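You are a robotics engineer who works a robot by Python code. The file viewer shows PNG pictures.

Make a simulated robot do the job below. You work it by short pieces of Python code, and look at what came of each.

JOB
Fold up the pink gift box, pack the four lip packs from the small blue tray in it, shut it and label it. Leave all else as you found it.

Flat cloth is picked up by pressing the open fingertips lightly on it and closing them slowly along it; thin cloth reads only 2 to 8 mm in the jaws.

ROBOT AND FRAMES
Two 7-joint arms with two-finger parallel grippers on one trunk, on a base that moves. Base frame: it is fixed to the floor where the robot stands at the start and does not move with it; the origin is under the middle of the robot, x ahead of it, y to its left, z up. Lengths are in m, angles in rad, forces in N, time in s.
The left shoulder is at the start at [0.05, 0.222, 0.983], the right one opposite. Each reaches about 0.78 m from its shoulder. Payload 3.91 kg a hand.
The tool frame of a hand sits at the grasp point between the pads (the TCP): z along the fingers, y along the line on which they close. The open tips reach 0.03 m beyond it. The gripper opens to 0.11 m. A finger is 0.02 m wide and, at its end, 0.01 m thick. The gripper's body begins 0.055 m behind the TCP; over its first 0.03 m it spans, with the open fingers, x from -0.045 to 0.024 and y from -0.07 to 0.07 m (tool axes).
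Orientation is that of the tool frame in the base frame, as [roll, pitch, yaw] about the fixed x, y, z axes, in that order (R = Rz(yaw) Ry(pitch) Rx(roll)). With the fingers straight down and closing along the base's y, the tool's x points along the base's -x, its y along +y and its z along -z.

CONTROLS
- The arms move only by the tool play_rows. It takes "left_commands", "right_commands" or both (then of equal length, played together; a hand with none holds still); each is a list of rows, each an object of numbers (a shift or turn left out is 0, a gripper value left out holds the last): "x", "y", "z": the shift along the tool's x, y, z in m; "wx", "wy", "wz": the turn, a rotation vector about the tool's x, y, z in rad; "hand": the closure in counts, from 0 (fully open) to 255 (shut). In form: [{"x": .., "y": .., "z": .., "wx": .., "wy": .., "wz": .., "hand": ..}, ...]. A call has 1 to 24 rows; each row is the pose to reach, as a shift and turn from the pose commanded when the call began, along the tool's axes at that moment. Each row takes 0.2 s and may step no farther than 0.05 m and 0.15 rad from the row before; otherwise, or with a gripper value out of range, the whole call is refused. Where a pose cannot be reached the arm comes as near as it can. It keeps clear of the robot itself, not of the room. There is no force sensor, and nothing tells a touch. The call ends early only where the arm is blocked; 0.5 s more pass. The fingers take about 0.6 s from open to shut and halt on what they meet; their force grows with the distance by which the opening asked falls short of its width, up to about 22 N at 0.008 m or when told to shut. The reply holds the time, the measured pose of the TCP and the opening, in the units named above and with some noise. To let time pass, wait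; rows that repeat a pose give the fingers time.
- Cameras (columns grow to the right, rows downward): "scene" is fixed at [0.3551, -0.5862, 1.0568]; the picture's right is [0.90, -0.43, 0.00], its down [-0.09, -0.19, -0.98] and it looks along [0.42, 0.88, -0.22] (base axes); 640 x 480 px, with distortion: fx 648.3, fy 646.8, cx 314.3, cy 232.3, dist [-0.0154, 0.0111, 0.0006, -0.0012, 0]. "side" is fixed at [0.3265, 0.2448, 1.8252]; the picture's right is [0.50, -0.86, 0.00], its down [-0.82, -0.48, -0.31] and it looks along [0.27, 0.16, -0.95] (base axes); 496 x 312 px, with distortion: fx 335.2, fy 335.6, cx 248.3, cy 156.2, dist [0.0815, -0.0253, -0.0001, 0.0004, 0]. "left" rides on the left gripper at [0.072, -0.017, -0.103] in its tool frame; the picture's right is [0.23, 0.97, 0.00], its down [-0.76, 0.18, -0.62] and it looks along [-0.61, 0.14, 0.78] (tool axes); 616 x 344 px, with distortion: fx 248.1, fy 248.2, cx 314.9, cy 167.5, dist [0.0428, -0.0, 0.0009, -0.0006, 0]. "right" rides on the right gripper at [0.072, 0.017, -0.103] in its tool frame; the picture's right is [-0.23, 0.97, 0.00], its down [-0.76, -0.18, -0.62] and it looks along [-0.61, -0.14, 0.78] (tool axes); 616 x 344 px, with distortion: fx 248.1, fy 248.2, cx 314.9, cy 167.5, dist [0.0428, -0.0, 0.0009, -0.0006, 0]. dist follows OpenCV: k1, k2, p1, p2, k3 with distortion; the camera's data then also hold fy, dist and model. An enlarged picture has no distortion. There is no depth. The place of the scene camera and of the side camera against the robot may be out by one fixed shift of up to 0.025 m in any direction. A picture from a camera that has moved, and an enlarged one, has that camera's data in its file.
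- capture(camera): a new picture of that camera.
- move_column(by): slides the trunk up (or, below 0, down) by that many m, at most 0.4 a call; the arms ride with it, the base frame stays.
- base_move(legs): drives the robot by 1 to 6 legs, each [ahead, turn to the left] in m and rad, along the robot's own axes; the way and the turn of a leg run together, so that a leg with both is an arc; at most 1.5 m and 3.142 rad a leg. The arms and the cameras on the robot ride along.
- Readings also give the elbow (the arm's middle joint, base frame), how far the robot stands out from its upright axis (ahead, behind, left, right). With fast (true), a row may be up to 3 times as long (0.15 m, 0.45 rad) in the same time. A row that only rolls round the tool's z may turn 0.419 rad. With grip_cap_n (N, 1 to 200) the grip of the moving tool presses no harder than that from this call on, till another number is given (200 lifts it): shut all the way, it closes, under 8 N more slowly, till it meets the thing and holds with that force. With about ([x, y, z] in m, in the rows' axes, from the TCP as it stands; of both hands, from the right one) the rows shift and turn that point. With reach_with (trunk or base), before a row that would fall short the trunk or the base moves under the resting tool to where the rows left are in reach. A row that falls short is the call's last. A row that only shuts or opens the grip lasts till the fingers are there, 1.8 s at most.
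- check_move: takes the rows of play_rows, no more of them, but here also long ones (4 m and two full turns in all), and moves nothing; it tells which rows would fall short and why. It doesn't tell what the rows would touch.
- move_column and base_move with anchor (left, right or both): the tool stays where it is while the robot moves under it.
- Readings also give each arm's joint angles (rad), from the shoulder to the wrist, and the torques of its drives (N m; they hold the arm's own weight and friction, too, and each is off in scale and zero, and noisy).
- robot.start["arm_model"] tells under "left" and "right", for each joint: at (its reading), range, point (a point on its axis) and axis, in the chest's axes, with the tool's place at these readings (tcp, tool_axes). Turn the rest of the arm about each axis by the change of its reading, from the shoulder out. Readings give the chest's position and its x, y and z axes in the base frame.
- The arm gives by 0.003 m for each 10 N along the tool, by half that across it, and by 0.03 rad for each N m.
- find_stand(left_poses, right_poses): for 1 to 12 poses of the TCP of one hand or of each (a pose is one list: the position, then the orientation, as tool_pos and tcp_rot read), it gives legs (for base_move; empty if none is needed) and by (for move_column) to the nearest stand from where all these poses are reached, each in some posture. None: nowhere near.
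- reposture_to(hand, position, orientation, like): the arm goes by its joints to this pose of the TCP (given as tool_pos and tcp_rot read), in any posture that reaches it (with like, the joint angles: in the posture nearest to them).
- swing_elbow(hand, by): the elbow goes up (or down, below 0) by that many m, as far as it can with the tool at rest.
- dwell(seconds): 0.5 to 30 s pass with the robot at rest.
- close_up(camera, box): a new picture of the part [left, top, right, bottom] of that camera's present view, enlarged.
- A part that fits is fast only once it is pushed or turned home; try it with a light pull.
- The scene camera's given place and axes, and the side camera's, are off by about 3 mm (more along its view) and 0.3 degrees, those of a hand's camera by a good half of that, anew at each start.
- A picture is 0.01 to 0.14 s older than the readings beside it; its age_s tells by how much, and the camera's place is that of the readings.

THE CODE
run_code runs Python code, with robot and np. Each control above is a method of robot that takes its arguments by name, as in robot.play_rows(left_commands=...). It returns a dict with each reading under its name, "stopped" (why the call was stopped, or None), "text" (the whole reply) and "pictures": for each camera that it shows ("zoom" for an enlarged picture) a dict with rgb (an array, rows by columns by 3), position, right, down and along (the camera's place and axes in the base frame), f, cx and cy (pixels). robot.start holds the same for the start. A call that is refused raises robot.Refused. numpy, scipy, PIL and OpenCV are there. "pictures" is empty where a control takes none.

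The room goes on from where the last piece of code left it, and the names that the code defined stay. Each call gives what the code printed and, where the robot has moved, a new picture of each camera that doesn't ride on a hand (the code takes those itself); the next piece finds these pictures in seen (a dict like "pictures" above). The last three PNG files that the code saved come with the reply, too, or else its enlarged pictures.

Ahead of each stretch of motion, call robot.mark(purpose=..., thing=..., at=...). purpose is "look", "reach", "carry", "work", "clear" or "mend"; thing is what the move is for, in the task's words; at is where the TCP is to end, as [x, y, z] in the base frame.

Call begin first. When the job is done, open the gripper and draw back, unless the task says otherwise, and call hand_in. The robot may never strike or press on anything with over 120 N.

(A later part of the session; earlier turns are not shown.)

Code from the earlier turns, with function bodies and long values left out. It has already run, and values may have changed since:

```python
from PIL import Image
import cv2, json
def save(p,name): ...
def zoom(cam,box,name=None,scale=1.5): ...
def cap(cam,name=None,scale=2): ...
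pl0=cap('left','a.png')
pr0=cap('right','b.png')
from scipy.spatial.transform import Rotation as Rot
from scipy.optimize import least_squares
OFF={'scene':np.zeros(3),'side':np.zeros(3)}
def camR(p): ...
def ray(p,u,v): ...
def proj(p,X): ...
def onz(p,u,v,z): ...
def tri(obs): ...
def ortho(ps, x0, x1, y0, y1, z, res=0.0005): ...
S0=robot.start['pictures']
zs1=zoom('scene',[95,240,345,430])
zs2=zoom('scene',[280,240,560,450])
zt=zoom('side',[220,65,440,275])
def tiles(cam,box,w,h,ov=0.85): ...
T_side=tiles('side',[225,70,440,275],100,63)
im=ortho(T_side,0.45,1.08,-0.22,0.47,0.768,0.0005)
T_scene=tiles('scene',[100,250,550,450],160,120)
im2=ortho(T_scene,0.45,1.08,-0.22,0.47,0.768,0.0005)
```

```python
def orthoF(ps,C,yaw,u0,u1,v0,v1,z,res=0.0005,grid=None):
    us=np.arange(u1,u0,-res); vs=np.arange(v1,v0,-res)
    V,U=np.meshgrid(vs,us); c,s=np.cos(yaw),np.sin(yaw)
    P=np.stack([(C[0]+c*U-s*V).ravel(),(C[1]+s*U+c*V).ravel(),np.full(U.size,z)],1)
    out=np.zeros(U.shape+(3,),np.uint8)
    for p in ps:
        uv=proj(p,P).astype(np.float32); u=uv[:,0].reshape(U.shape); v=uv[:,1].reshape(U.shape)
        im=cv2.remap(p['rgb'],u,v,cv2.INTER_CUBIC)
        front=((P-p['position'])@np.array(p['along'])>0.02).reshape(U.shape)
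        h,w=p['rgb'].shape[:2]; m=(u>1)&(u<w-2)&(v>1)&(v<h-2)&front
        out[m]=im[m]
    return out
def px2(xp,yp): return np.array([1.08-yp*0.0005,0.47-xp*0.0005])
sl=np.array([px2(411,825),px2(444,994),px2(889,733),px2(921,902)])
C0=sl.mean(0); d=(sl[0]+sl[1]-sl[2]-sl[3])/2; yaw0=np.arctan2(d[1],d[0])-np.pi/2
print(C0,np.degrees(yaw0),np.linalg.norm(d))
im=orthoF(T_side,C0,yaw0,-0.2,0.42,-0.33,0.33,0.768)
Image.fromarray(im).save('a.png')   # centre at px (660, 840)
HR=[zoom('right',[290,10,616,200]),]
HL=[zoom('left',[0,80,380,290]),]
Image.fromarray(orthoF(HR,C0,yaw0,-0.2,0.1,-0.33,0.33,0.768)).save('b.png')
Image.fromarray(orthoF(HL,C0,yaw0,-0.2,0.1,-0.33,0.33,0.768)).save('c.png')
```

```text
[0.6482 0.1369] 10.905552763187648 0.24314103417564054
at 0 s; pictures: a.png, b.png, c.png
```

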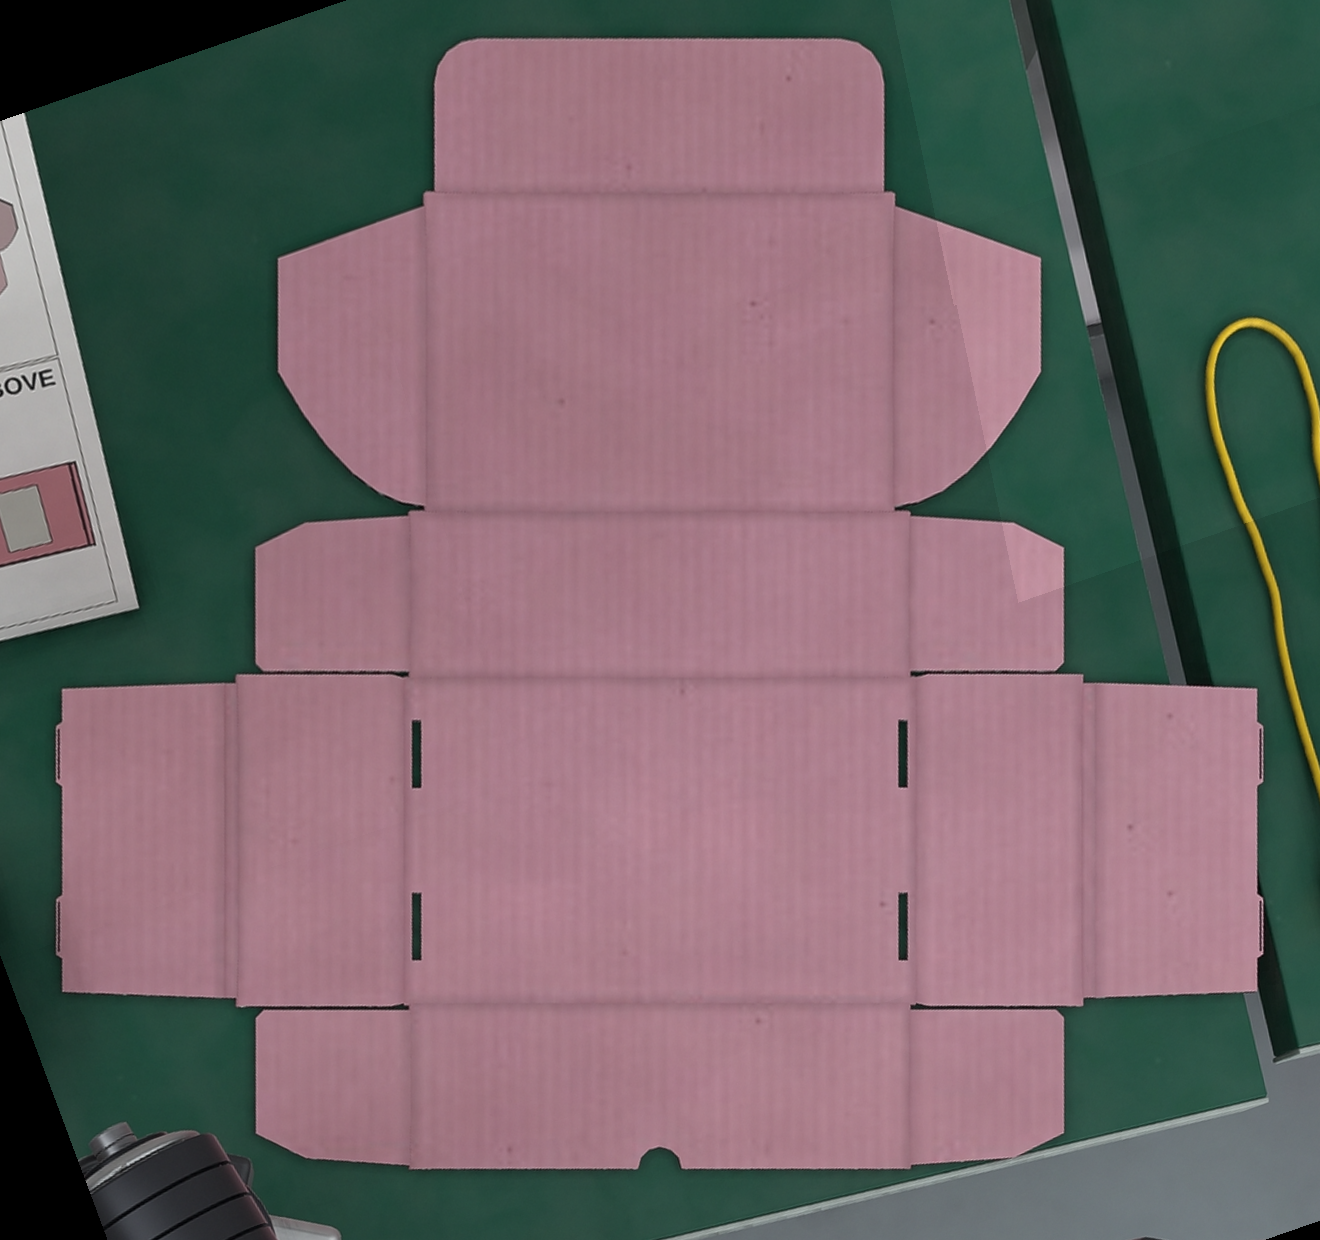

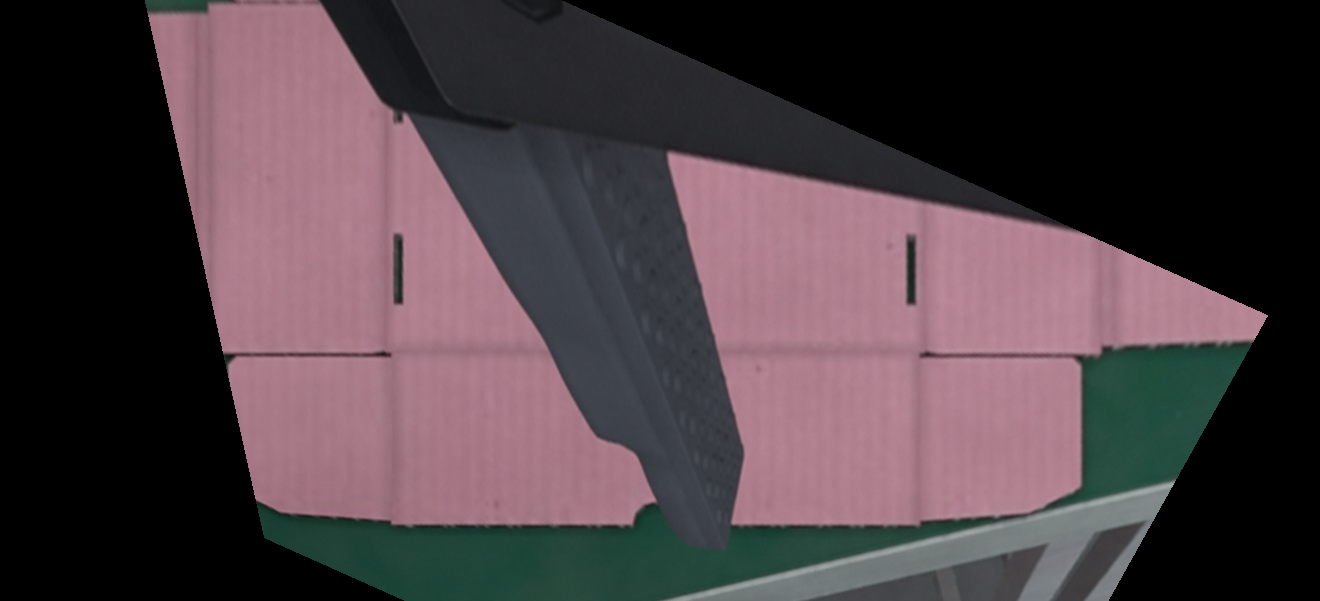

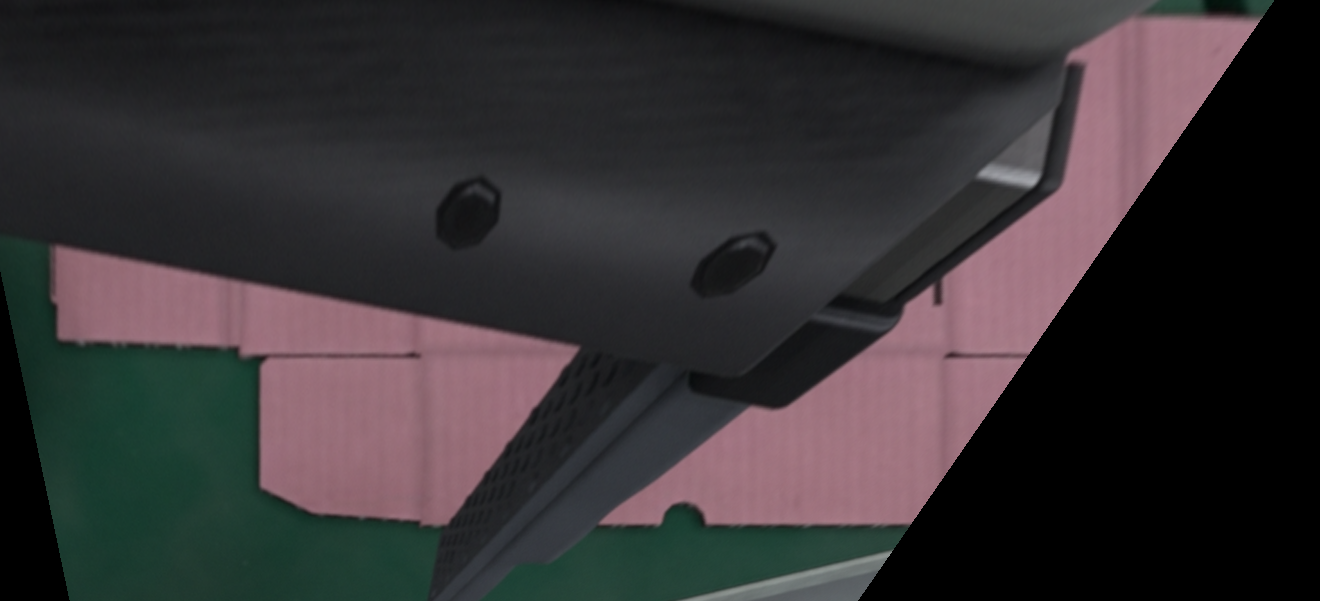

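```python
def F2W(C,yaw,u,v,z): 
    c,s=np.cos(yaw),np.sin(yaw); return np.array([C[0]+c*u-s*v,C[1]+s*u+c*v,z])
def side_uv(px,py): return ((840-py)*0.0005,(660-px)*0.0005)
obs=[]
def addo(p,name,opx,spx,cy=200):
    W=F2W(C0,yaw0,(cy-opx[1])*0.0005,(660-opx[0])*0.0005,0.768)
    obs.append((name,p,proj(p,W)[0],side_uv(*spx)))
for o,s in [((398,269),(417,926.5)),((911,269),(903,926.5)),((391,525),(410,1168)),((920,525),(910,1168)),((1082,488),(1064,1133)),((390,354),(409,1007)),((921,354),(911,1007)),((209,3),(237,675))]: addo(HR[0],'R',o,s)
for o,s in [((261,487),(256,1133)),((420,526),(410,1168)),((420,354),(409,1007)),((945,354),(911,1007)),((661,525),(639,1168)),((705,525),(681,1168)),((57,341),(62,992)),((240,358),(237,1006))]: addo(HL[0],'L',o,s)
def pert(p,dp,dr):
    q=dict(p); R=Rot.from_rotvec(dr).as_matrix(); q['position']=np.array(p['position'])+dp
    for k in('right','down','along'): q[k]=R@np.array(p[k])
    return q
def res(x):
    r=[]
    for n,p,uv,(u,v) in obs:
        k=5 if n=='R' else 11
        q=pert(p,x[k:k+3],x[k+3:k+6])
        r+=list((proj(q,F2W(x[:2],x[3],u*x[4],v*x[4],x[2]))[0]-uv)/0.7)
    r+=list(x[5:8]/0.0018)+list(x[8:11]/0.003)+list(x[11:14]/0.0018)+list(x[14:17]/0.003)+[(x[4]-1)/0.005]
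    return np.array(r)
x0=np.r_[C0,0.78,yaw0,1,np.zeros(12)]
s=least_squares(res,x0); print(s.x, np.degrees(s.x[3]), np.abs(s.fun).max())
print(np.sqrt(np.diag(np.linalg.inv(s.jac.T@s.jac)))[:5])
# gripper views
zoom('scene',[20,90,180,250],'a.png',2)
zoom('side',[200,195,290,285],'b.png',2.5)
cap('side','c.png',2.5)
for n in('scene','side'):
    print(n,proj(S0[n],robot.start['left_tool_pos']),proj(S0[n],robot.start['right_tool_pos']))
```

```text
[ 0.6429  0.1333  0.7822  0.1908  1.0024  0.0014  0.0005 -0.0029 -0.0003  0.0003  0.0008 -0.0014 -0.0005  0.0029 -0.0009 -0.0003 -0.0021] 10.931424898707295 1.612809519875495
[0.002  0.0015 0.0019 0.0024 0.0043]
scene [[ 25.7382 193.3679]] [[ 70.0119 160.3559]]
side [[237.0035 236.7722]] [[378.3868 306.9449]]
at 0 s; pictures: a.png, b.png, c.png
```

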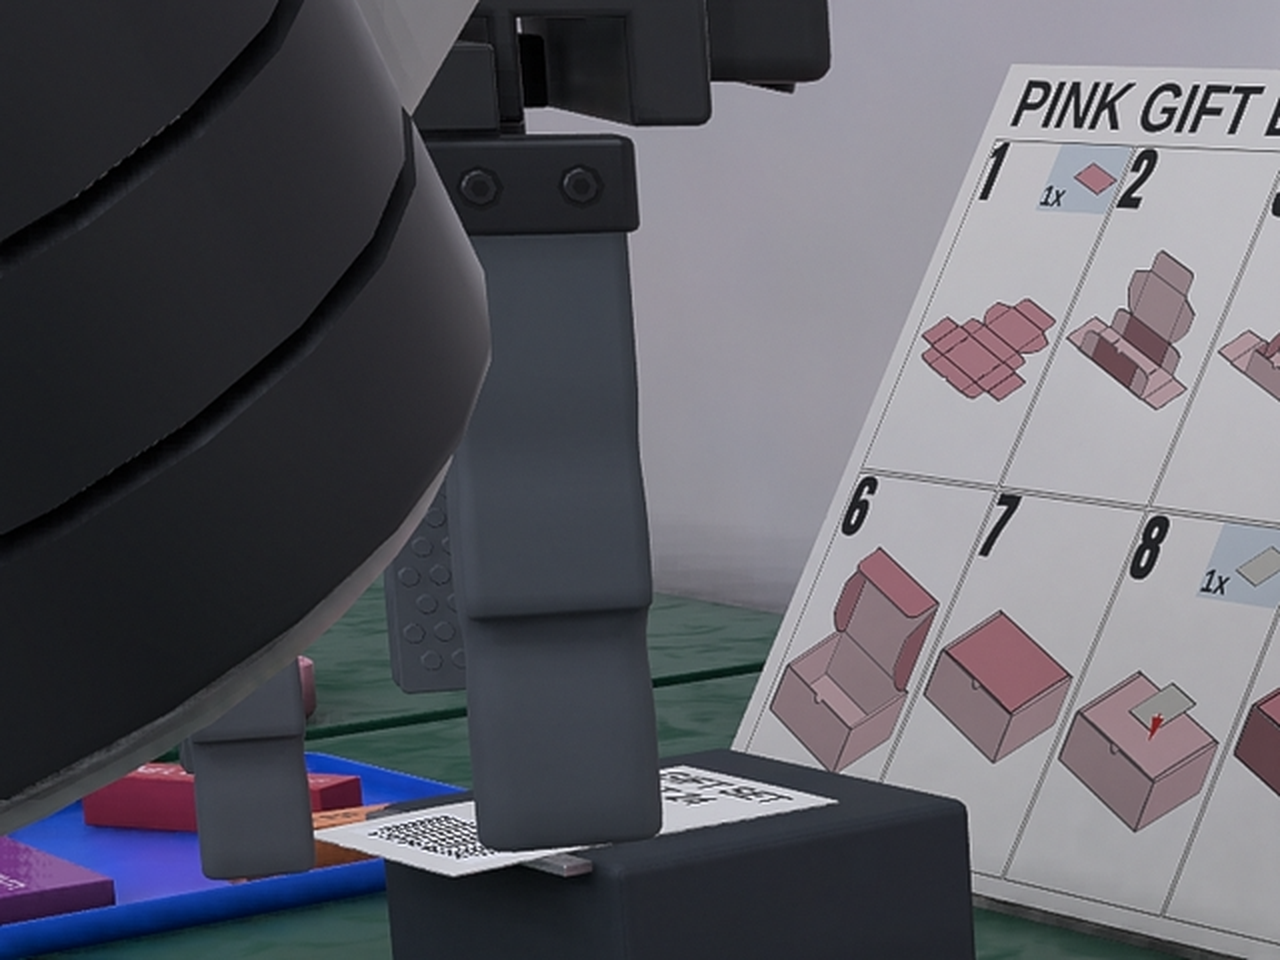

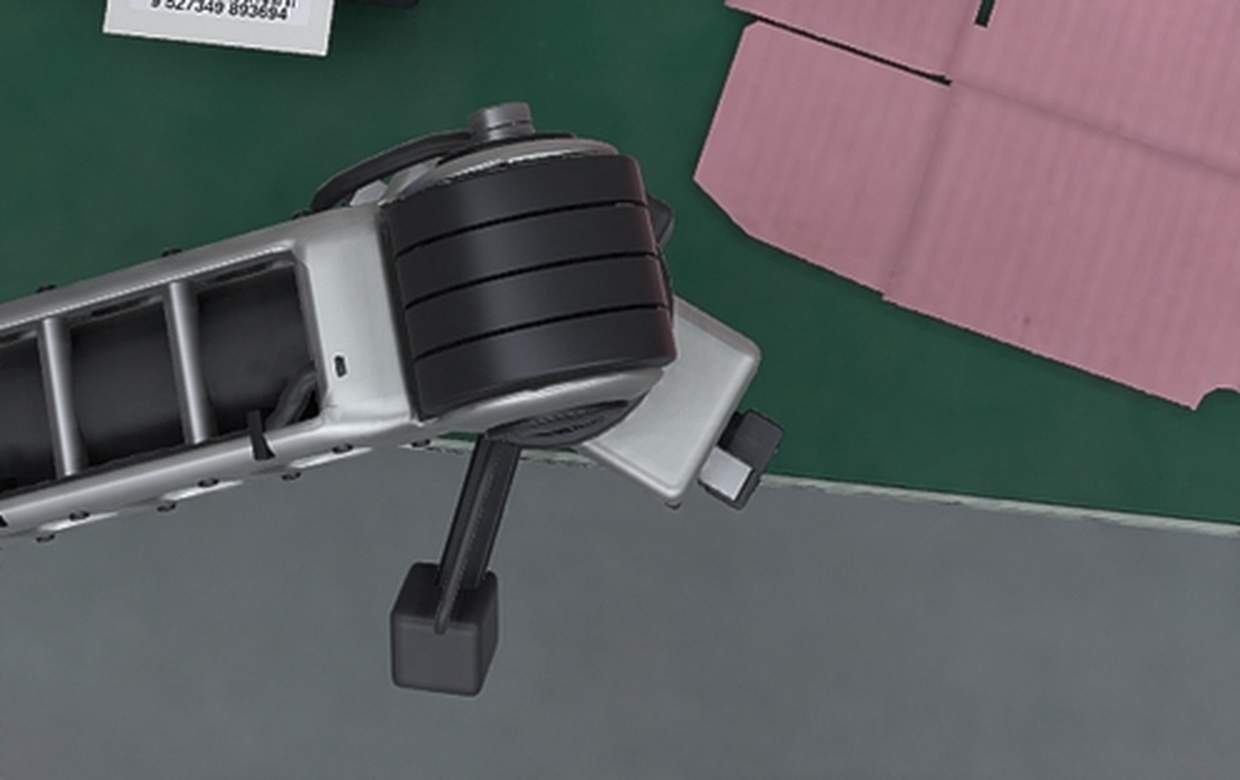

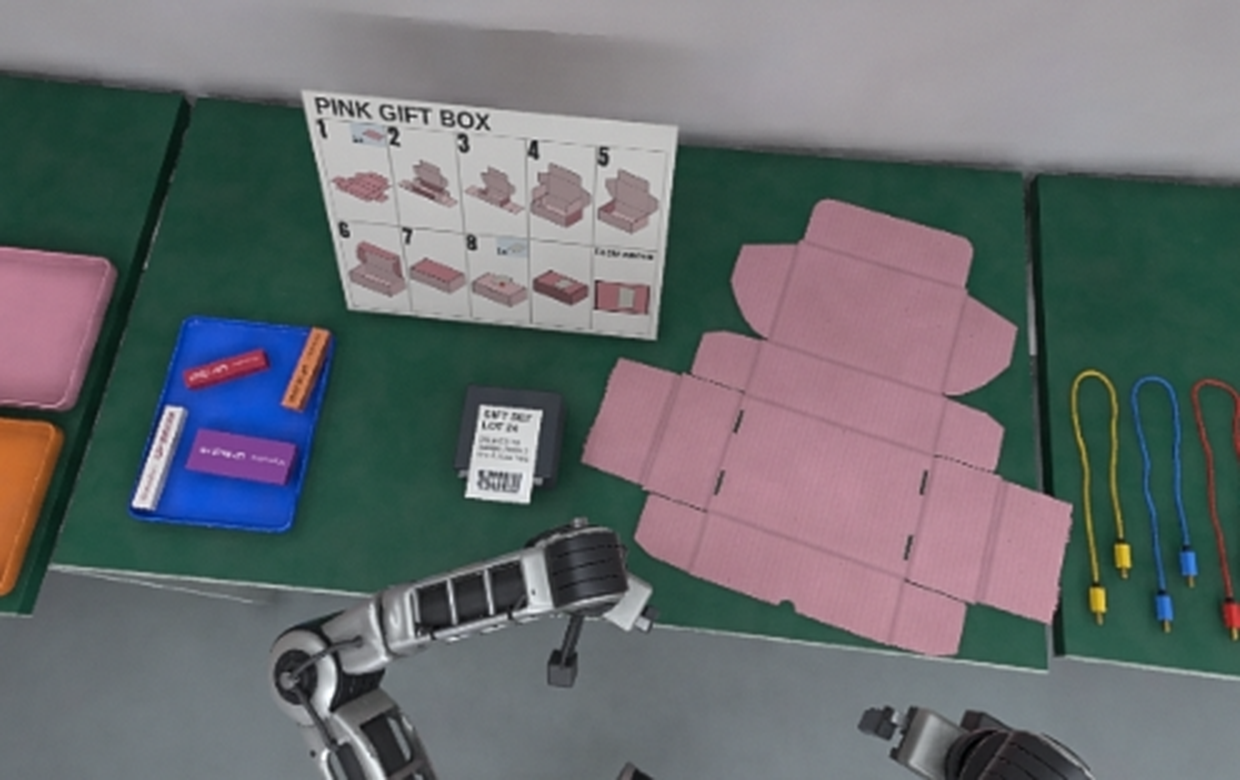

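```python
OFF['side']=np.array([-0.0053,-0.0036,0.0142]); OFF['scene']=OFF['side']+np.array([-0.001,0,-0.001])
_zoom=zoom; _cap=cap
def zoom(cam,box,name=None,scale=1.5):
    p=_zoom(cam,box,name,scale)
    if cam in OFF: p['off']=OFF[cam]
    return p
def cap(cam,name=None,scale=2):
    p=_cap(cam,name,scale)
    if cam in OFF: p['off']=OFF[cam]
    return p
T_all=tiles('side',[0,20,496,300],165,104)
im=ortho(T_all,0.1,1.25,-0.4,1.15,0.779,0.001)
im=im.copy()
for x in np.arange(0.2,1.25,0.1):
    py=int(round((1.25-x)/0.001)); cv2.line(im,(0,py),(12,py),(255,255,0),1); cv2.putText(im,'%.1f'%x,(14,py+4),0,0.45,(255,255,0),1)
for y in np.arange(-0.3,1.15,0.1):
    px=int(round((1.15-y)/0.001)); cv2.line(im,(px,im.shape[0]-12),(px,im.shape[0]),(255,255,0),1); cv2.putText(im,'%.1f'%y,(px-12,im.shape[0]-16),0,0.45,(255,255,0),1)
Image.fromarray(im).save('a.png')
# fingers in hand camera
zoom('right',[380,70,600,200],'b.png',2)
zoom('right',[100,110,320,240],'c.png',2)
pr=cap('right'); 
print('legs',onz(pr,617/2,120/2,0),onz(pr,587/2,157/2,0))
ps=cap('scene'); print('far legs',onz(ps,162,466,0),onz(ps,141,453,0))
```

```text
legs [ 0.6156 -0.1212  0.    ] [ 0.6751 -0.2044  0.    ]
far legs [0.6796 1.1251 0.    ] [0.6381 1.2215 0.    ]
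at 0 s; pictures: a.png, b.png, c.png
```

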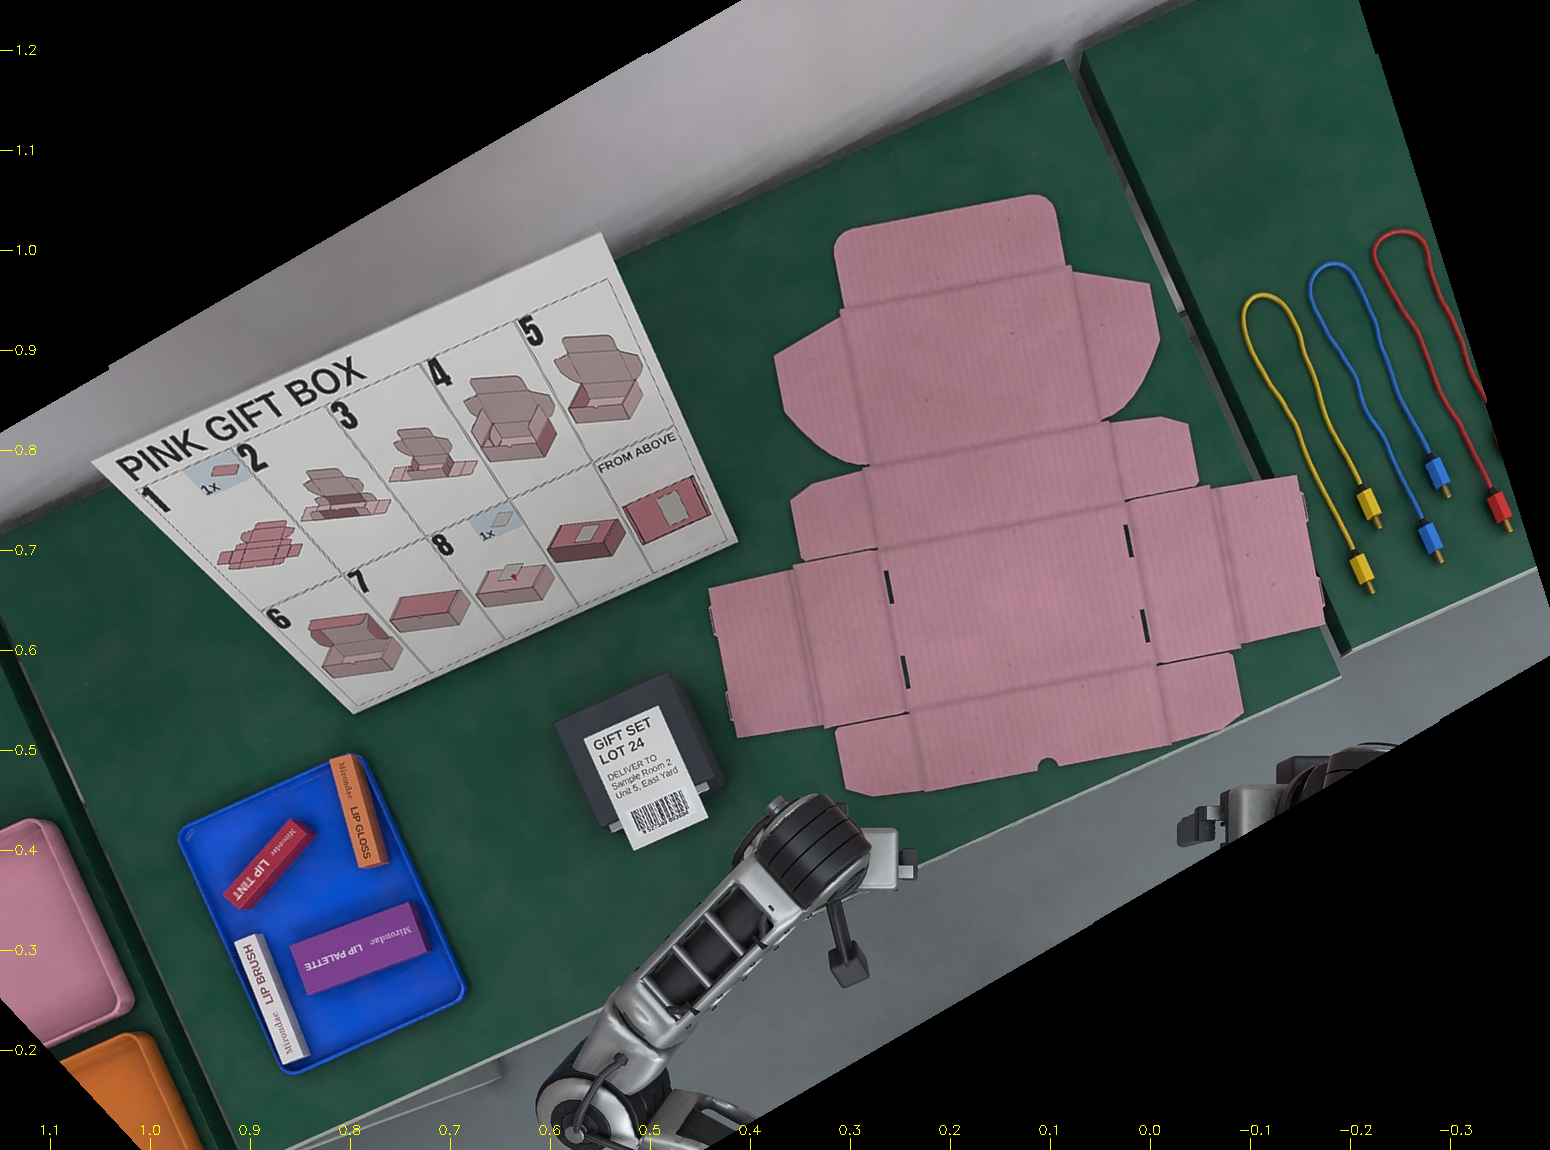

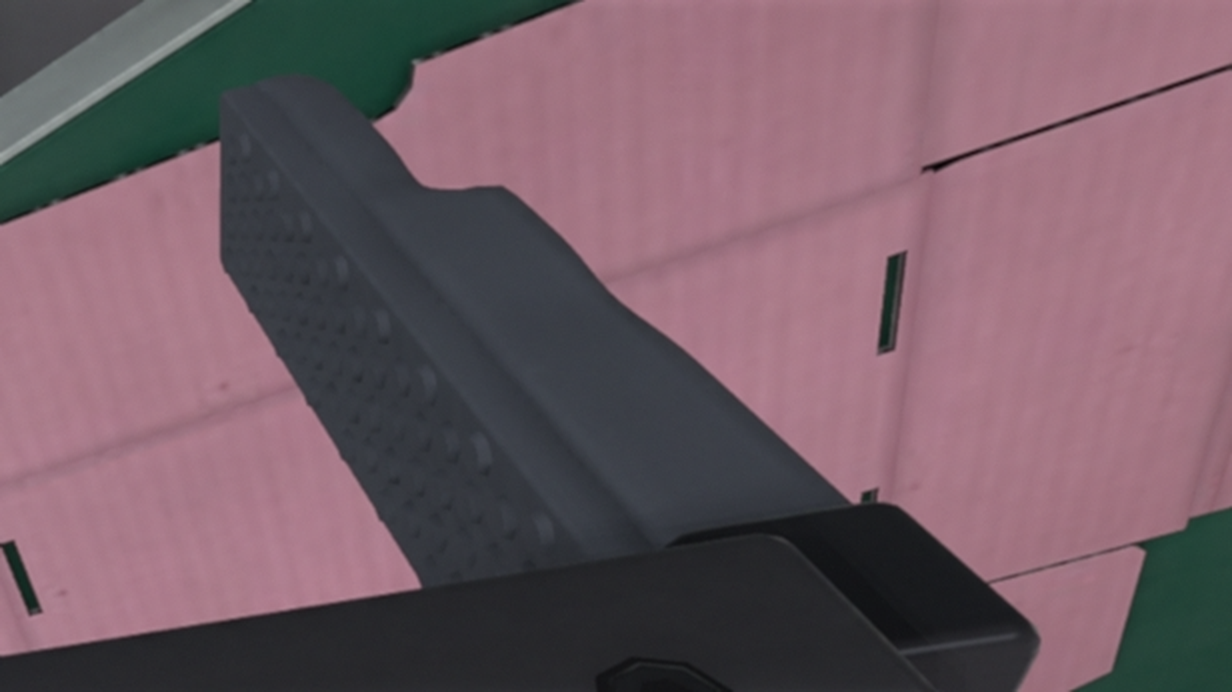

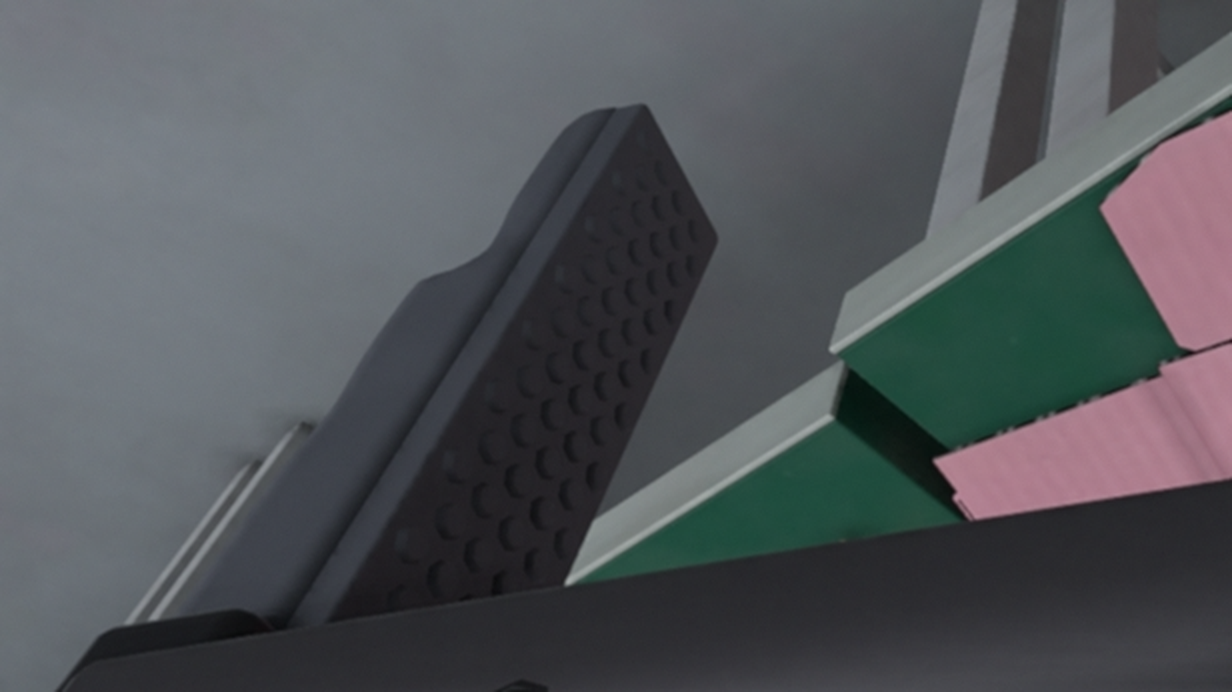

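```python
ST=robot.start
def Rof(rpy): return Rot.from_euler('xyz',rpy).as_matrix()
def pose(r,h): return np.array(r[h+'_tool_pos'],float),Rof(r[h+'_tcp_rot'])
pz=zoom('right',[380,70,600,200])
P,R=pose(ST,'right')
def ontool(p,u,v,ax,val,P,R):
    o,d=ray(p,u,v); o=R.T@(o-P); d=R.T@d
    return o+d*(val-o[ax])/d[ax]
for nm,(u,v) in dict(padtip=(222,95),padtip2=(222,262)).items(): print(nm,ontool(pz,u/2,v/2,1,0.055,P,R))
for nm,(u,v) in dict(padtip=(222,95),tipback=(325,80),step0=(420,186),step1=(500,187),mid=(612,296),mid2=(680,345),root=(845,503),rootpad=(600,555),mount=(895,505),mount2=(1038,640)).items(): print(nm,ontool(pz,u/2,v/2,0,0.0105,P,R))
AM=ST['arm_model']
def fk(h,q,full=False):
    m=AM[h]; T=np.eye(4); pts=[];axs=[]
    for i in range(7):
        a=np.array(m['axis'][i]);a=a/np.linalg.norm(a);p=np.array(m['point'][i])
        pts.append(T[:3,:3]@p+T[:3,3]);axs.append(T[:3,:3]@a)
        Rr=Rot.from_rotvec(a*(q[i]-m['at'][i])).as_matrix();A=np.eye(4);A[:3,:3]=Rr;A[:3,3]=p-Rr@p;T=T@A
    pos=T[:3,:3]@np.array(m['tcp'])+T[:3,3];Rt=T[:3,:3]@np.array(m['tool_axes']).T
    return (pos,Rt,np.array(pts),np.array(axs)) if full else (pos,Rt)
for h in('left','right'):
    pts=np.array(AM[h]['point']); print(h,np.linalg.norm(pts[3]-pts[1]),np.linalg.norm(pts[5]-pts[3]))
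    print(fk(h,ST[h+'_joint angles'])[0]+ST['chest position'],ST[h+'_tool_pos'])
ps=zoom('scene',[20,90,180,250])
print('finger tip in scene', proj(ps,[P+R@np.array(a) for a in [(0.01,-0.065,0.03),(-0.01,-0.065,0.03),(0.01,0.055,0.03)]])*2)
Pl,Rl=pose(ST,'left'); print(proj(ps,[Pl+Rl@np.array(a) for a in [(0.01,-0.065,0.03),(-0.01,-0.065,0.03)]])*2)
```

```text
padtip [0.0131 0.055  0.0278]
padtip2 [-0.0058  0.055   0.0275]
padtip [0.0105 0.0567 0.0334]
tipback [0.0105 0.0664 0.0317]
step0 [0.0105 0.0658 0.0066]
step1 [0.0105 0.0712 0.0037]
mid [ 0.0105  0.0708 -0.0152]
mid2 [ 0.0105  0.0717 -0.0225]
root [ 0.0105  0.0713 -0.0405]
rootpad [ 0.0105  0.0572 -0.0415]
mount [ 0.0105  0.0735 -0.0413]
mount2 [ 0.0105  0.0731 -0.0527]
left 0.2983238843941262 0.2887109280924433
[0.3776 0.3069 0.9282] [0.3759, 0.3075, 0.9277]
right 0.29828238298632387 0.28869696915624177
[ 0.4012 -0.0429  1.0026] [0.4019, -0.0429, 1.0023]
finger tip in scene [[508.6711 834.3187]
 [681.7479 819.2621]
 [419.1375 678.739 ]]
[[208.2105 877.0983]
 [315.4331 867.7093]]
at 0 s; pictures: 058_zoom.png, 059_zoom.png
```

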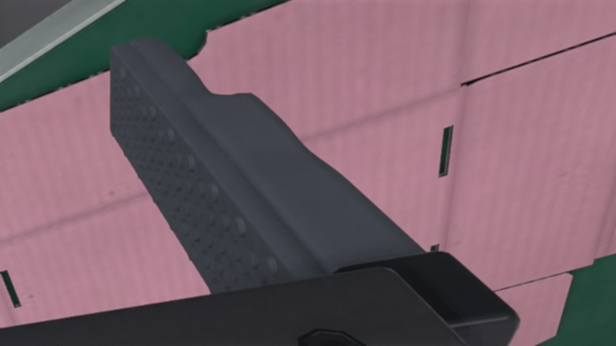

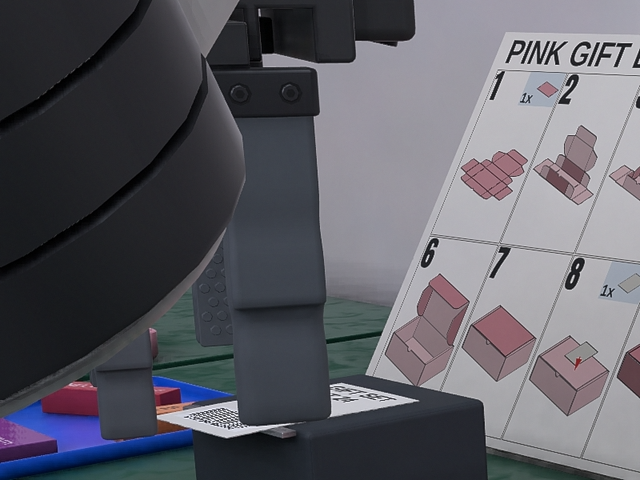

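```python
r=robot.capture(camera='left'); print(r.keys()); print(r['text'])
r=robot.check_move(left_commands=[{'x':0.0}]); print(r.keys()); print(r['text'])
zoom('side',[180,250,330,312],'a.png',2)
```

```text
dict_keys(['stopped', 'text', 'taken', 'pictures'])
taken
dict_keys(['stopped', 'text', 'every row is in reach', 'pictures'])
every row is in reach
at 0 s; pictures: scene, side, a.png
```

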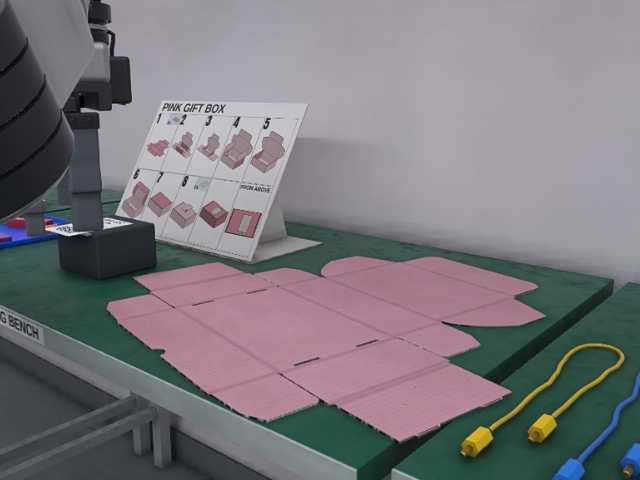

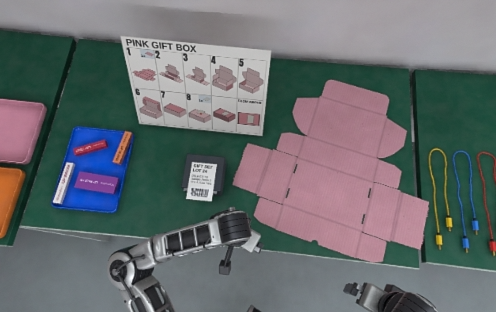

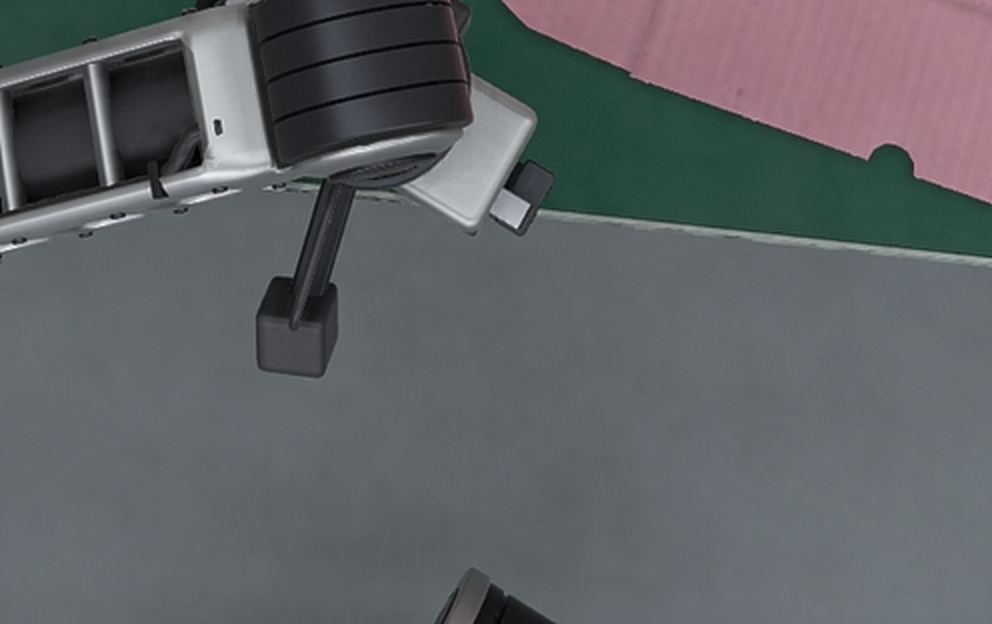

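```python
A=np.array([np.r_[p['position'],p['along']] for p in [robot.capture(camera='left')['pictures']['left'] for i in range(8)]]); print(A.mean(0),A.std(0))
def ik(h,P,R,q0,w=0.0):
    lo,hi=np.array(AM[h]['range']).T
    q0=np.clip(q0,lo+1e-3,hi-1e-3)
    def f(q):
        p,r=fk(h,q); return np.r_[(p-P),0.2*Rot.from_matrix(r@R.T).as_rotvec(),0.002*(q-q0)]
    s=least_squares(f,q0,bounds=(lo,hi),max_nfev=60)
    return s.x,np.linalg.norm(s.fun[:3]),np.linalg.norm(s.fun[3:6])/0.2
def Rz(a): return Rot.from_euler('z',a,degrees=True).as_matrix()
def Ry(a): return Rot.from_euler('y',a,degrees=True).as_matrix()
def Rx(a): return Rot.from_euler('x',a,degrees=True).as_matrix()
DOWN=np.diag([-1.,1,-1])
qL=np.array(ST['left_joint angles']); qR=np.array(ST['right_joint angles'])
for d,zc in[(0.45,0.983),(0.45,1.06),(0.42,1.06)]:
    print('d',d,'chest',zc)
    for nm,u,v,z,Rr in [('front',-0.11,0.07,0.03,Rz(-90)),('front2',-0.11,0.07,0.03,Rz(90)),('frontup',-0.03,0.07,0.09,Rz(-90)),('ear',0.12,0.147,0.03,Rz(0)),('ear tilt',0.12,0.147,0.03,Ry(-20)),('side',0,0.247,0.03,Rz(0)),('sideup',0,0.15,0.16,Rz(0)),('hold',0,0.06,0.03,Rz(0)),('dust',0.26,0.136,0.03,Ry(-40))]:
        q,e,er=ik('left',np.array([d+u,v,0.78+z-zc]),Rr@DOWN,qL)
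        print('  ',nm,q.round(2),round(e,4),round(er,3),(fk('left',q,True)[2][3]+[0,0,zc]).round(2))
```

```text
[ 0.3043  0.291   1.0294  0.6068  0.1414 -0.7822] [0. 0. 0. 0. 0. 0.]
d 0.45 chest 0.983
   front [ 1.4   0.52 -1.34  2.09  1.52 -1.77 -0.02] 0.0 0.0 [0.32 0.35 0.94]
   front2 [ 2.18  0.39 -2.15  2.09  1.96 -1.05  3.  ] 0.0001 0.001 [0.29 0.32 1.14]
   frontup [ 1.53  0.44 -1.27  1.74  1.58 -1.86 -0.27] 0.0 0.0 [0.33 0.33 0.98]
   ear [ 1.5   0.37 -1.36  1.06  1.42 -1.7   0.68] 0.0 0.0 [0.33 0.31 0.97]
   ear tilt [ 1.43  0.54 -1.34  1.47  1.16 -1.49  0.9 ] 0.0 0.0 [0.31 0.36 0.95]
   side [ 1.38  0.91 -1.26  1.77  1.48 -1.75  0.84] 0.0 0.0 [0.25 0.44 0.95]
   sideup [ 1.66  0.59 -1.2   1.62  1.68 -1.98  1.07] 0.0 0.0 [0.31 0.37 1.01]
   hold [ 1.43  0.39 -1.33  1.62  1.45 -1.76  1.21] 0.0 0.0 [0.33 0.32 0.95]
   dust [ 1.46  0.28 -1.44  0.89  0.98 -1.03  0.73] 0.0001 0.0 [0.34 0.28 0.95]
d 0.45 chest 1.06
   front [ 1.29  0.53 -1.49  2.07  1.33 -1.63 -0.05] 0.0 0.0 [0.31 0.36 0.99]
   front2 [ 0.99  0.47 -1.18  2.07  1.16 -1.89  3.  ] 0.0 0.0 [0.28 0.34 0.92]
   frontup [ 1.41  0.47 -1.38  1.78  1.46 -1.71 -0.28] 0.0 0.0 [0.32 0.34 1.02]
   ear [ 1.37  0.36 -1.4   1.03  1.36 -1.56  0.66] 0.0 0.0 [0.33 0.31 1.01]
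   ear tilt [ 1.3   0.54 -1.39  1.44  1.06 -1.36  0.91] 0.0 0.0 [0.31 0.36 0.99]
   side [ 1.24  0.91 -1.33  1.75  1.37 -1.59  0.82] 0.0 0.0 [0.24 0.44 1.  ]
   sideup [ 1.5   0.64 -1.25  1.72  1.56 -1.85  1.07] 0.0 0.0 [0.3  0.38 1.05]
   hold [ 1.29  0.39 -1.39  1.6   1.31 -1.64  1.18] 0.0 0.0 [0.32 0.32 0.98]
   dust [ 1.34  0.24 -1.48  0.8   0.92 -0.88  0.76] 0.0001 0.0 [0.34 0.27 1.  ]
d 0.42 chest 1.06
   front [ 1.27  0.54 -1.5   2.18  1.31 -1.65  0.05] 0.0 0.0 [0.3  0.36 0.98]
   front2 [ 0.84  0.44 -1.07  2.17  1.07 -2.01  3.  ] 0.003 0.021 [0.26 0.33 0.88]
   frontup [ 1.4   0.49 -1.38  1.9   1.46 -1.73 -0.19] 0.0 0.0 [0.32 0.35 1.02]
   ear [ 1.34  0.45 -1.38  1.24  1.35 -1.58  0.77] 0.0 0.0 [0.32 0.33 1.  ]
   ear tilt [ 1.27  0.6  -1.38  1.6   1.03 -1.4   0.99] 0.0 0.0 [0.3  0.37 0.99]
   side [ 1.21  0.98 -1.33  1.89  1.37 -1.58  0.89] 0.0 0.0 [0.22 0.46 1.  ]
   sideup [ 1.49  0.68 -1.24  1.85  1.59 -1.86  1.16] 0.0 0.0 [0.29 0.4  1.05]
   hold [ 1.26  0.43 -1.39  1.74  1.3  -1.66  1.27] 0.0 0.0 [0.32 0.33 0.98]
   dust [ 1.31  0.35 -1.45  1.06  0.81 -0.98  0.89] 0.0 0.0 [0.33 0.31 0.99]
at 0 s; pictures: none, as the robot has not moved
```

```python
robot.mark(purpose='reach',thing='pink gift box',at=[0.612,0.09,1.08])
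r=robot.move_column(by=0.075); print(r['text'])
r=robot.base_move(legs=[[0.212,0.26]]); print(r['text']); LAST=r
```

```text
time_s: 1.5
left_tool_pos: [0.3769, 0.3075, 1.0013]
left_tcp_rot: [-3.141, -0.002, 3.14]
left_grip_width: 0.1099
left_joint angles: [1.557, 1.145, -1.089, 1.944, 1.749, -2.009, 0.836]
left_joint torques: [10.61, -0.46, 5.45, -0.91, 0.08, -0.01, 0.15]
left_elbow: [0.1901, 0.4877, 1.0666]
right_tool_pos: [0.4015, -0.0428, 1.0756]
right_tcp_rot: [3.141, 0.001, 3.141]
right_grip_width: 0.11
right_joint angles: [1.824, 0.298, -1.199, 1.557, -1.311, 2.009, -1.778]
right_joint torques: [9.63, 1.19, 5.88, -2.04, -0.16, 0.08, -0.23]
right_elbow: [0.3294, -0.2916, 1.1384]
trunk travel left (down, up): [-0.3, 0.182]
robot x, y, heading: [0.0004, -0.0006, -0.0]
stands out: [0.446, 0.293, 0.555, 0.359]
chest position: [0.0, -0.0009, 1.058]
chest axes: [[1.0, 0.0, -0.0001], [0.0, 1.0, 0.0], [0.0001, 0.0, 1.0]]
time_s: 3.4
left_tool_pos: [0.4922, 0.4211, 1.0021]
left_tcp_rot: [3.141, -0.001, -2.881]
left_grip_width: 0.1099
left_joint angles: [1.559, 1.147, -1.087, 1.944, 1.751, -2.011, 0.838]
left_joint torques: [10.48, 0.13, 5.3, -0.67, -0.04, 0.04, 0.11]
left_elbow: [0.2633, 0.5466, 1.0643]
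right_tool_pos: [0.6041, 0.0901, 1.0765]
right_tcp_rot: [3.141, 0.0, -2.879]
right_grip_width: 0.11
right_joint angles: [1.826, 0.297, -1.197, 1.555, -1.309, 2.011, -1.778]
right_joint torques: [8.4, 2.29, 5.25, -1.86, -0.27, -0.05, -0.21]
right_elbow: [0.5997, -0.1707, 1.1383]
trunk travel left (down, up): [-0.301, 0.181]
robot x, y, heading: [0.2072, 0.0261, 0.263]
stands out: [0.446, 0.293, 0.555, 0.359]
chest position: [0.2069, 0.0256, 1.06]
chest axes: [[0.9662, 0.2579, -0.0002], [-0.2579, 0.9662, 0.0], [0.0002, 0.0001, 1.0]]
at 3 s; pictures: scene, side
```

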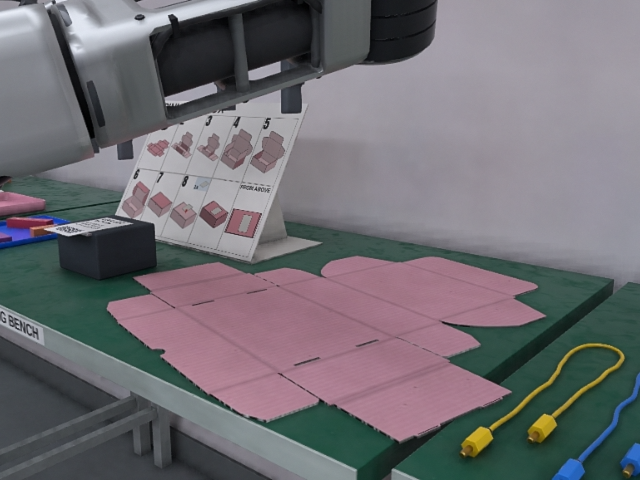

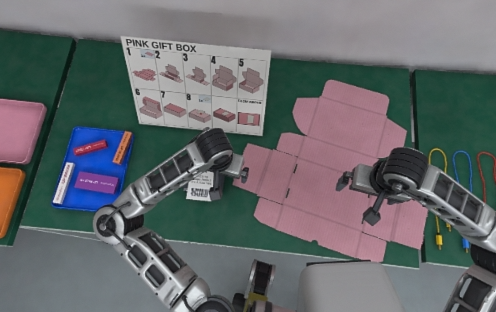

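```python
from scipy.interpolate import PchipInterpolator
BOX={'C':np.array([0.6429,0.1333,0.7822]),'yaw':10.93}
def W(u,v,w): return BOX['C']+Rz(BOX['yaw'])@np.array([u,v,w],float)
def WR(Rb): return Rz(BOX['yaw'])@Rb
def toB(P): return Rz(BOX['yaw']).T@(np.array(P)-BOX['C'])
CMD={h:list(pose(LAST,h))+[0.11] for h in('left','right')}
def cnt(o): return float(np.clip(255*(1-o/0.11),0,255))
def K(u,v,w,Rb,o=None,pt=(0,0,0)):
    "key pose in the box frame: tool point pt is put at (u,v,w)"
    R=WR(Rb); return (W(u,v,w)-R@np.array(pt,float),R,o)
def plan(h,keys,vs=0.035,as_=0.12,n=None,ease=True,start=None):
    P0,R0,o0=start or CMD[h]
    Ps=[P0];Rs=[R0];os_=[o0];s=[0]
    for k in keys:
        P,R,o=k[:3]; o=os_[-1] if o is None else o
        v=k[3] if len(k)>3 else vs
        c=max(np.linalg.norm(P-Ps[-1])/v,Rot.from_matrix(Rs[-1].T@R).magnitude()/as_,abs(o-os_[-1])/0.035,1e-3)
        s.append(s[-1]+c);Ps.append(P);Rs.append(R);os_.append(o)
    s=np.array(s); N=n or max(1,int(np.ceil(s[-1]*(1.18 if ease else 1))))
    t=np.arange(1,N+1)/N
    if ease: t=t-0.17*np.sin(2*np.pi*t)/(2*np.pi)
    t=np.clip(t*s[-1],0,s[-1])
    Q=[Rot.from_matrix(R).as_quat() for R in Rs]
    for i in range(1,len(Q)):
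        if Q[i]@Q[i-1]<0:Q[i]=-Q[i]
    Pi=PchipInterpolator(s,np.array(Ps))(t); Qi=PchipInterpolator(s,np.array(Q))(t); oi=np.interp(t,s,os_)
    return [(Pi[i],Rot.from_quat(Qi[i]).as_matrix(),oi[i]) for i in range(N)]
def torows(h,seq,base=None):
    P0,R0,o0=base or CMD[h]; rows=[]; last=o0; of=seq[-1][2]
    for P,R,o in seq:
        d=R0.T@(P-P0); w=Rot.from_matrix(R0.T@R).as_rotvec()
        row=dict(x=d[0],y=d[1],z=d[2],wx=w[0],wy=w[1],wz=w[2]); row={k:float(round(v,5)) for k,v in row.items()}
        if o is not None:
            if of is not None and abs(o-of)<0.0035 and abs(o-last)>1e-6: o=of
            if abs(o-last)>=0.0033: row['hand']=int(round(cnt(o))); last=o
        rows.append(row)
    return rows,last
def report(r):
    out=[]
    for h in('left','right'):
        P,R=pose(r,h); e=Rz(BOX['yaw']).T@(P-CMD[h][0]); er=Rz(BOX['yaw']).T@Rot.from_matrix(R@CMD[h][1].T).as_rotvec()
        out.append('%s box %s err_mm %s rot_err %s grip %.4f q %s tq %s'%(h[0].upper(),toB(P).round(4),(e*1000).round(1),er.round(3),r[h+'_grip_width'],np.round(r[h+'_joint angles'],2),np.round(r[h+'_joint torques'],1)))
    print('t',r['time_s'],'stopped',r['stopped'],'chest z',r['chest position'][2]); print('\n'.join(out))
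def play(L=None,R=None,check=False,quiet=False,**kw):
    global LAST
    seqs={h:list(s) for h,s in(('left',L),('right',R)) if s}
    N=max(len(s) for s in seqs.values())
    for s in seqs.values(): s+= [s[-1]]*(N-len(s))
    nch=int(np.ceil(N/24)); step=int(np.ceil(N/nch)); base={h:list(CMD[h]) for h in seqs}
    if check:
        idx=np.unique(np.linspace(0,N-1,min(N,24)).round().astype(int))
        r=robot.check_move(**{h+'_commands':torows(h,[s[i] for i in idx])[0] for h,s in seqs.items()}); print('check',N,'rows:',r['text']); return r
    for i in range(0,N,step):
        args={};lo={}
        for h,s in seqs.items(): args[h+'_commands'],lo[h]=torows(h,s[i:i+step])
        r=robot.play_rows(**args,**kw); LAST=r
        for h,s in seqs.items(): e=s[i:i+step][-1]; CMD[h]=[e[0],e[1],lo[h]]
        if r['stopped']:
            print('STOPPED',r['text']); break
    if not quiet: report(r)
    return r
def go(L=None,R=None,vs=0.035,as_=0.12,ease=True,n=None,**kw):
    ks={h:k for h,k in(('left',L),('right',R)) if k}
    N=n or max(len(plan(h,k,vs,as_,ease=ease)) for h,k in ks.items())
    s={h:plan(h,k,vs,as_,n=N,ease=ease) for h,k in ks.items()}
    return play(s.get('left'),s.get('right'),**kw)
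def mark(purpose,thing,key): robot.mark(purpose=purpose,thing=thing,at=[float(x) for x in (key[0] if isinstance(key,tuple) else key)])
RF=Ry(-2.8)@Rz(-90)@DOWN
print(RF)
PB=(0,-0.055,0.03)
kl=K(-0.171,0.095,0.025,RF,0.11,PB); kr=K(0,-0.052,0.03,DOWN,0.11,(0,0,0.03))
go([kl],[kr],check=True)
```

```text
[[-0.      0.9988  0.0488]
 [ 1.      0.      0.    ]
 [-0.      0.0488 -0.9988]]
check 17 rows: every row is in reach
at 3 s; pictures: scene, side
```

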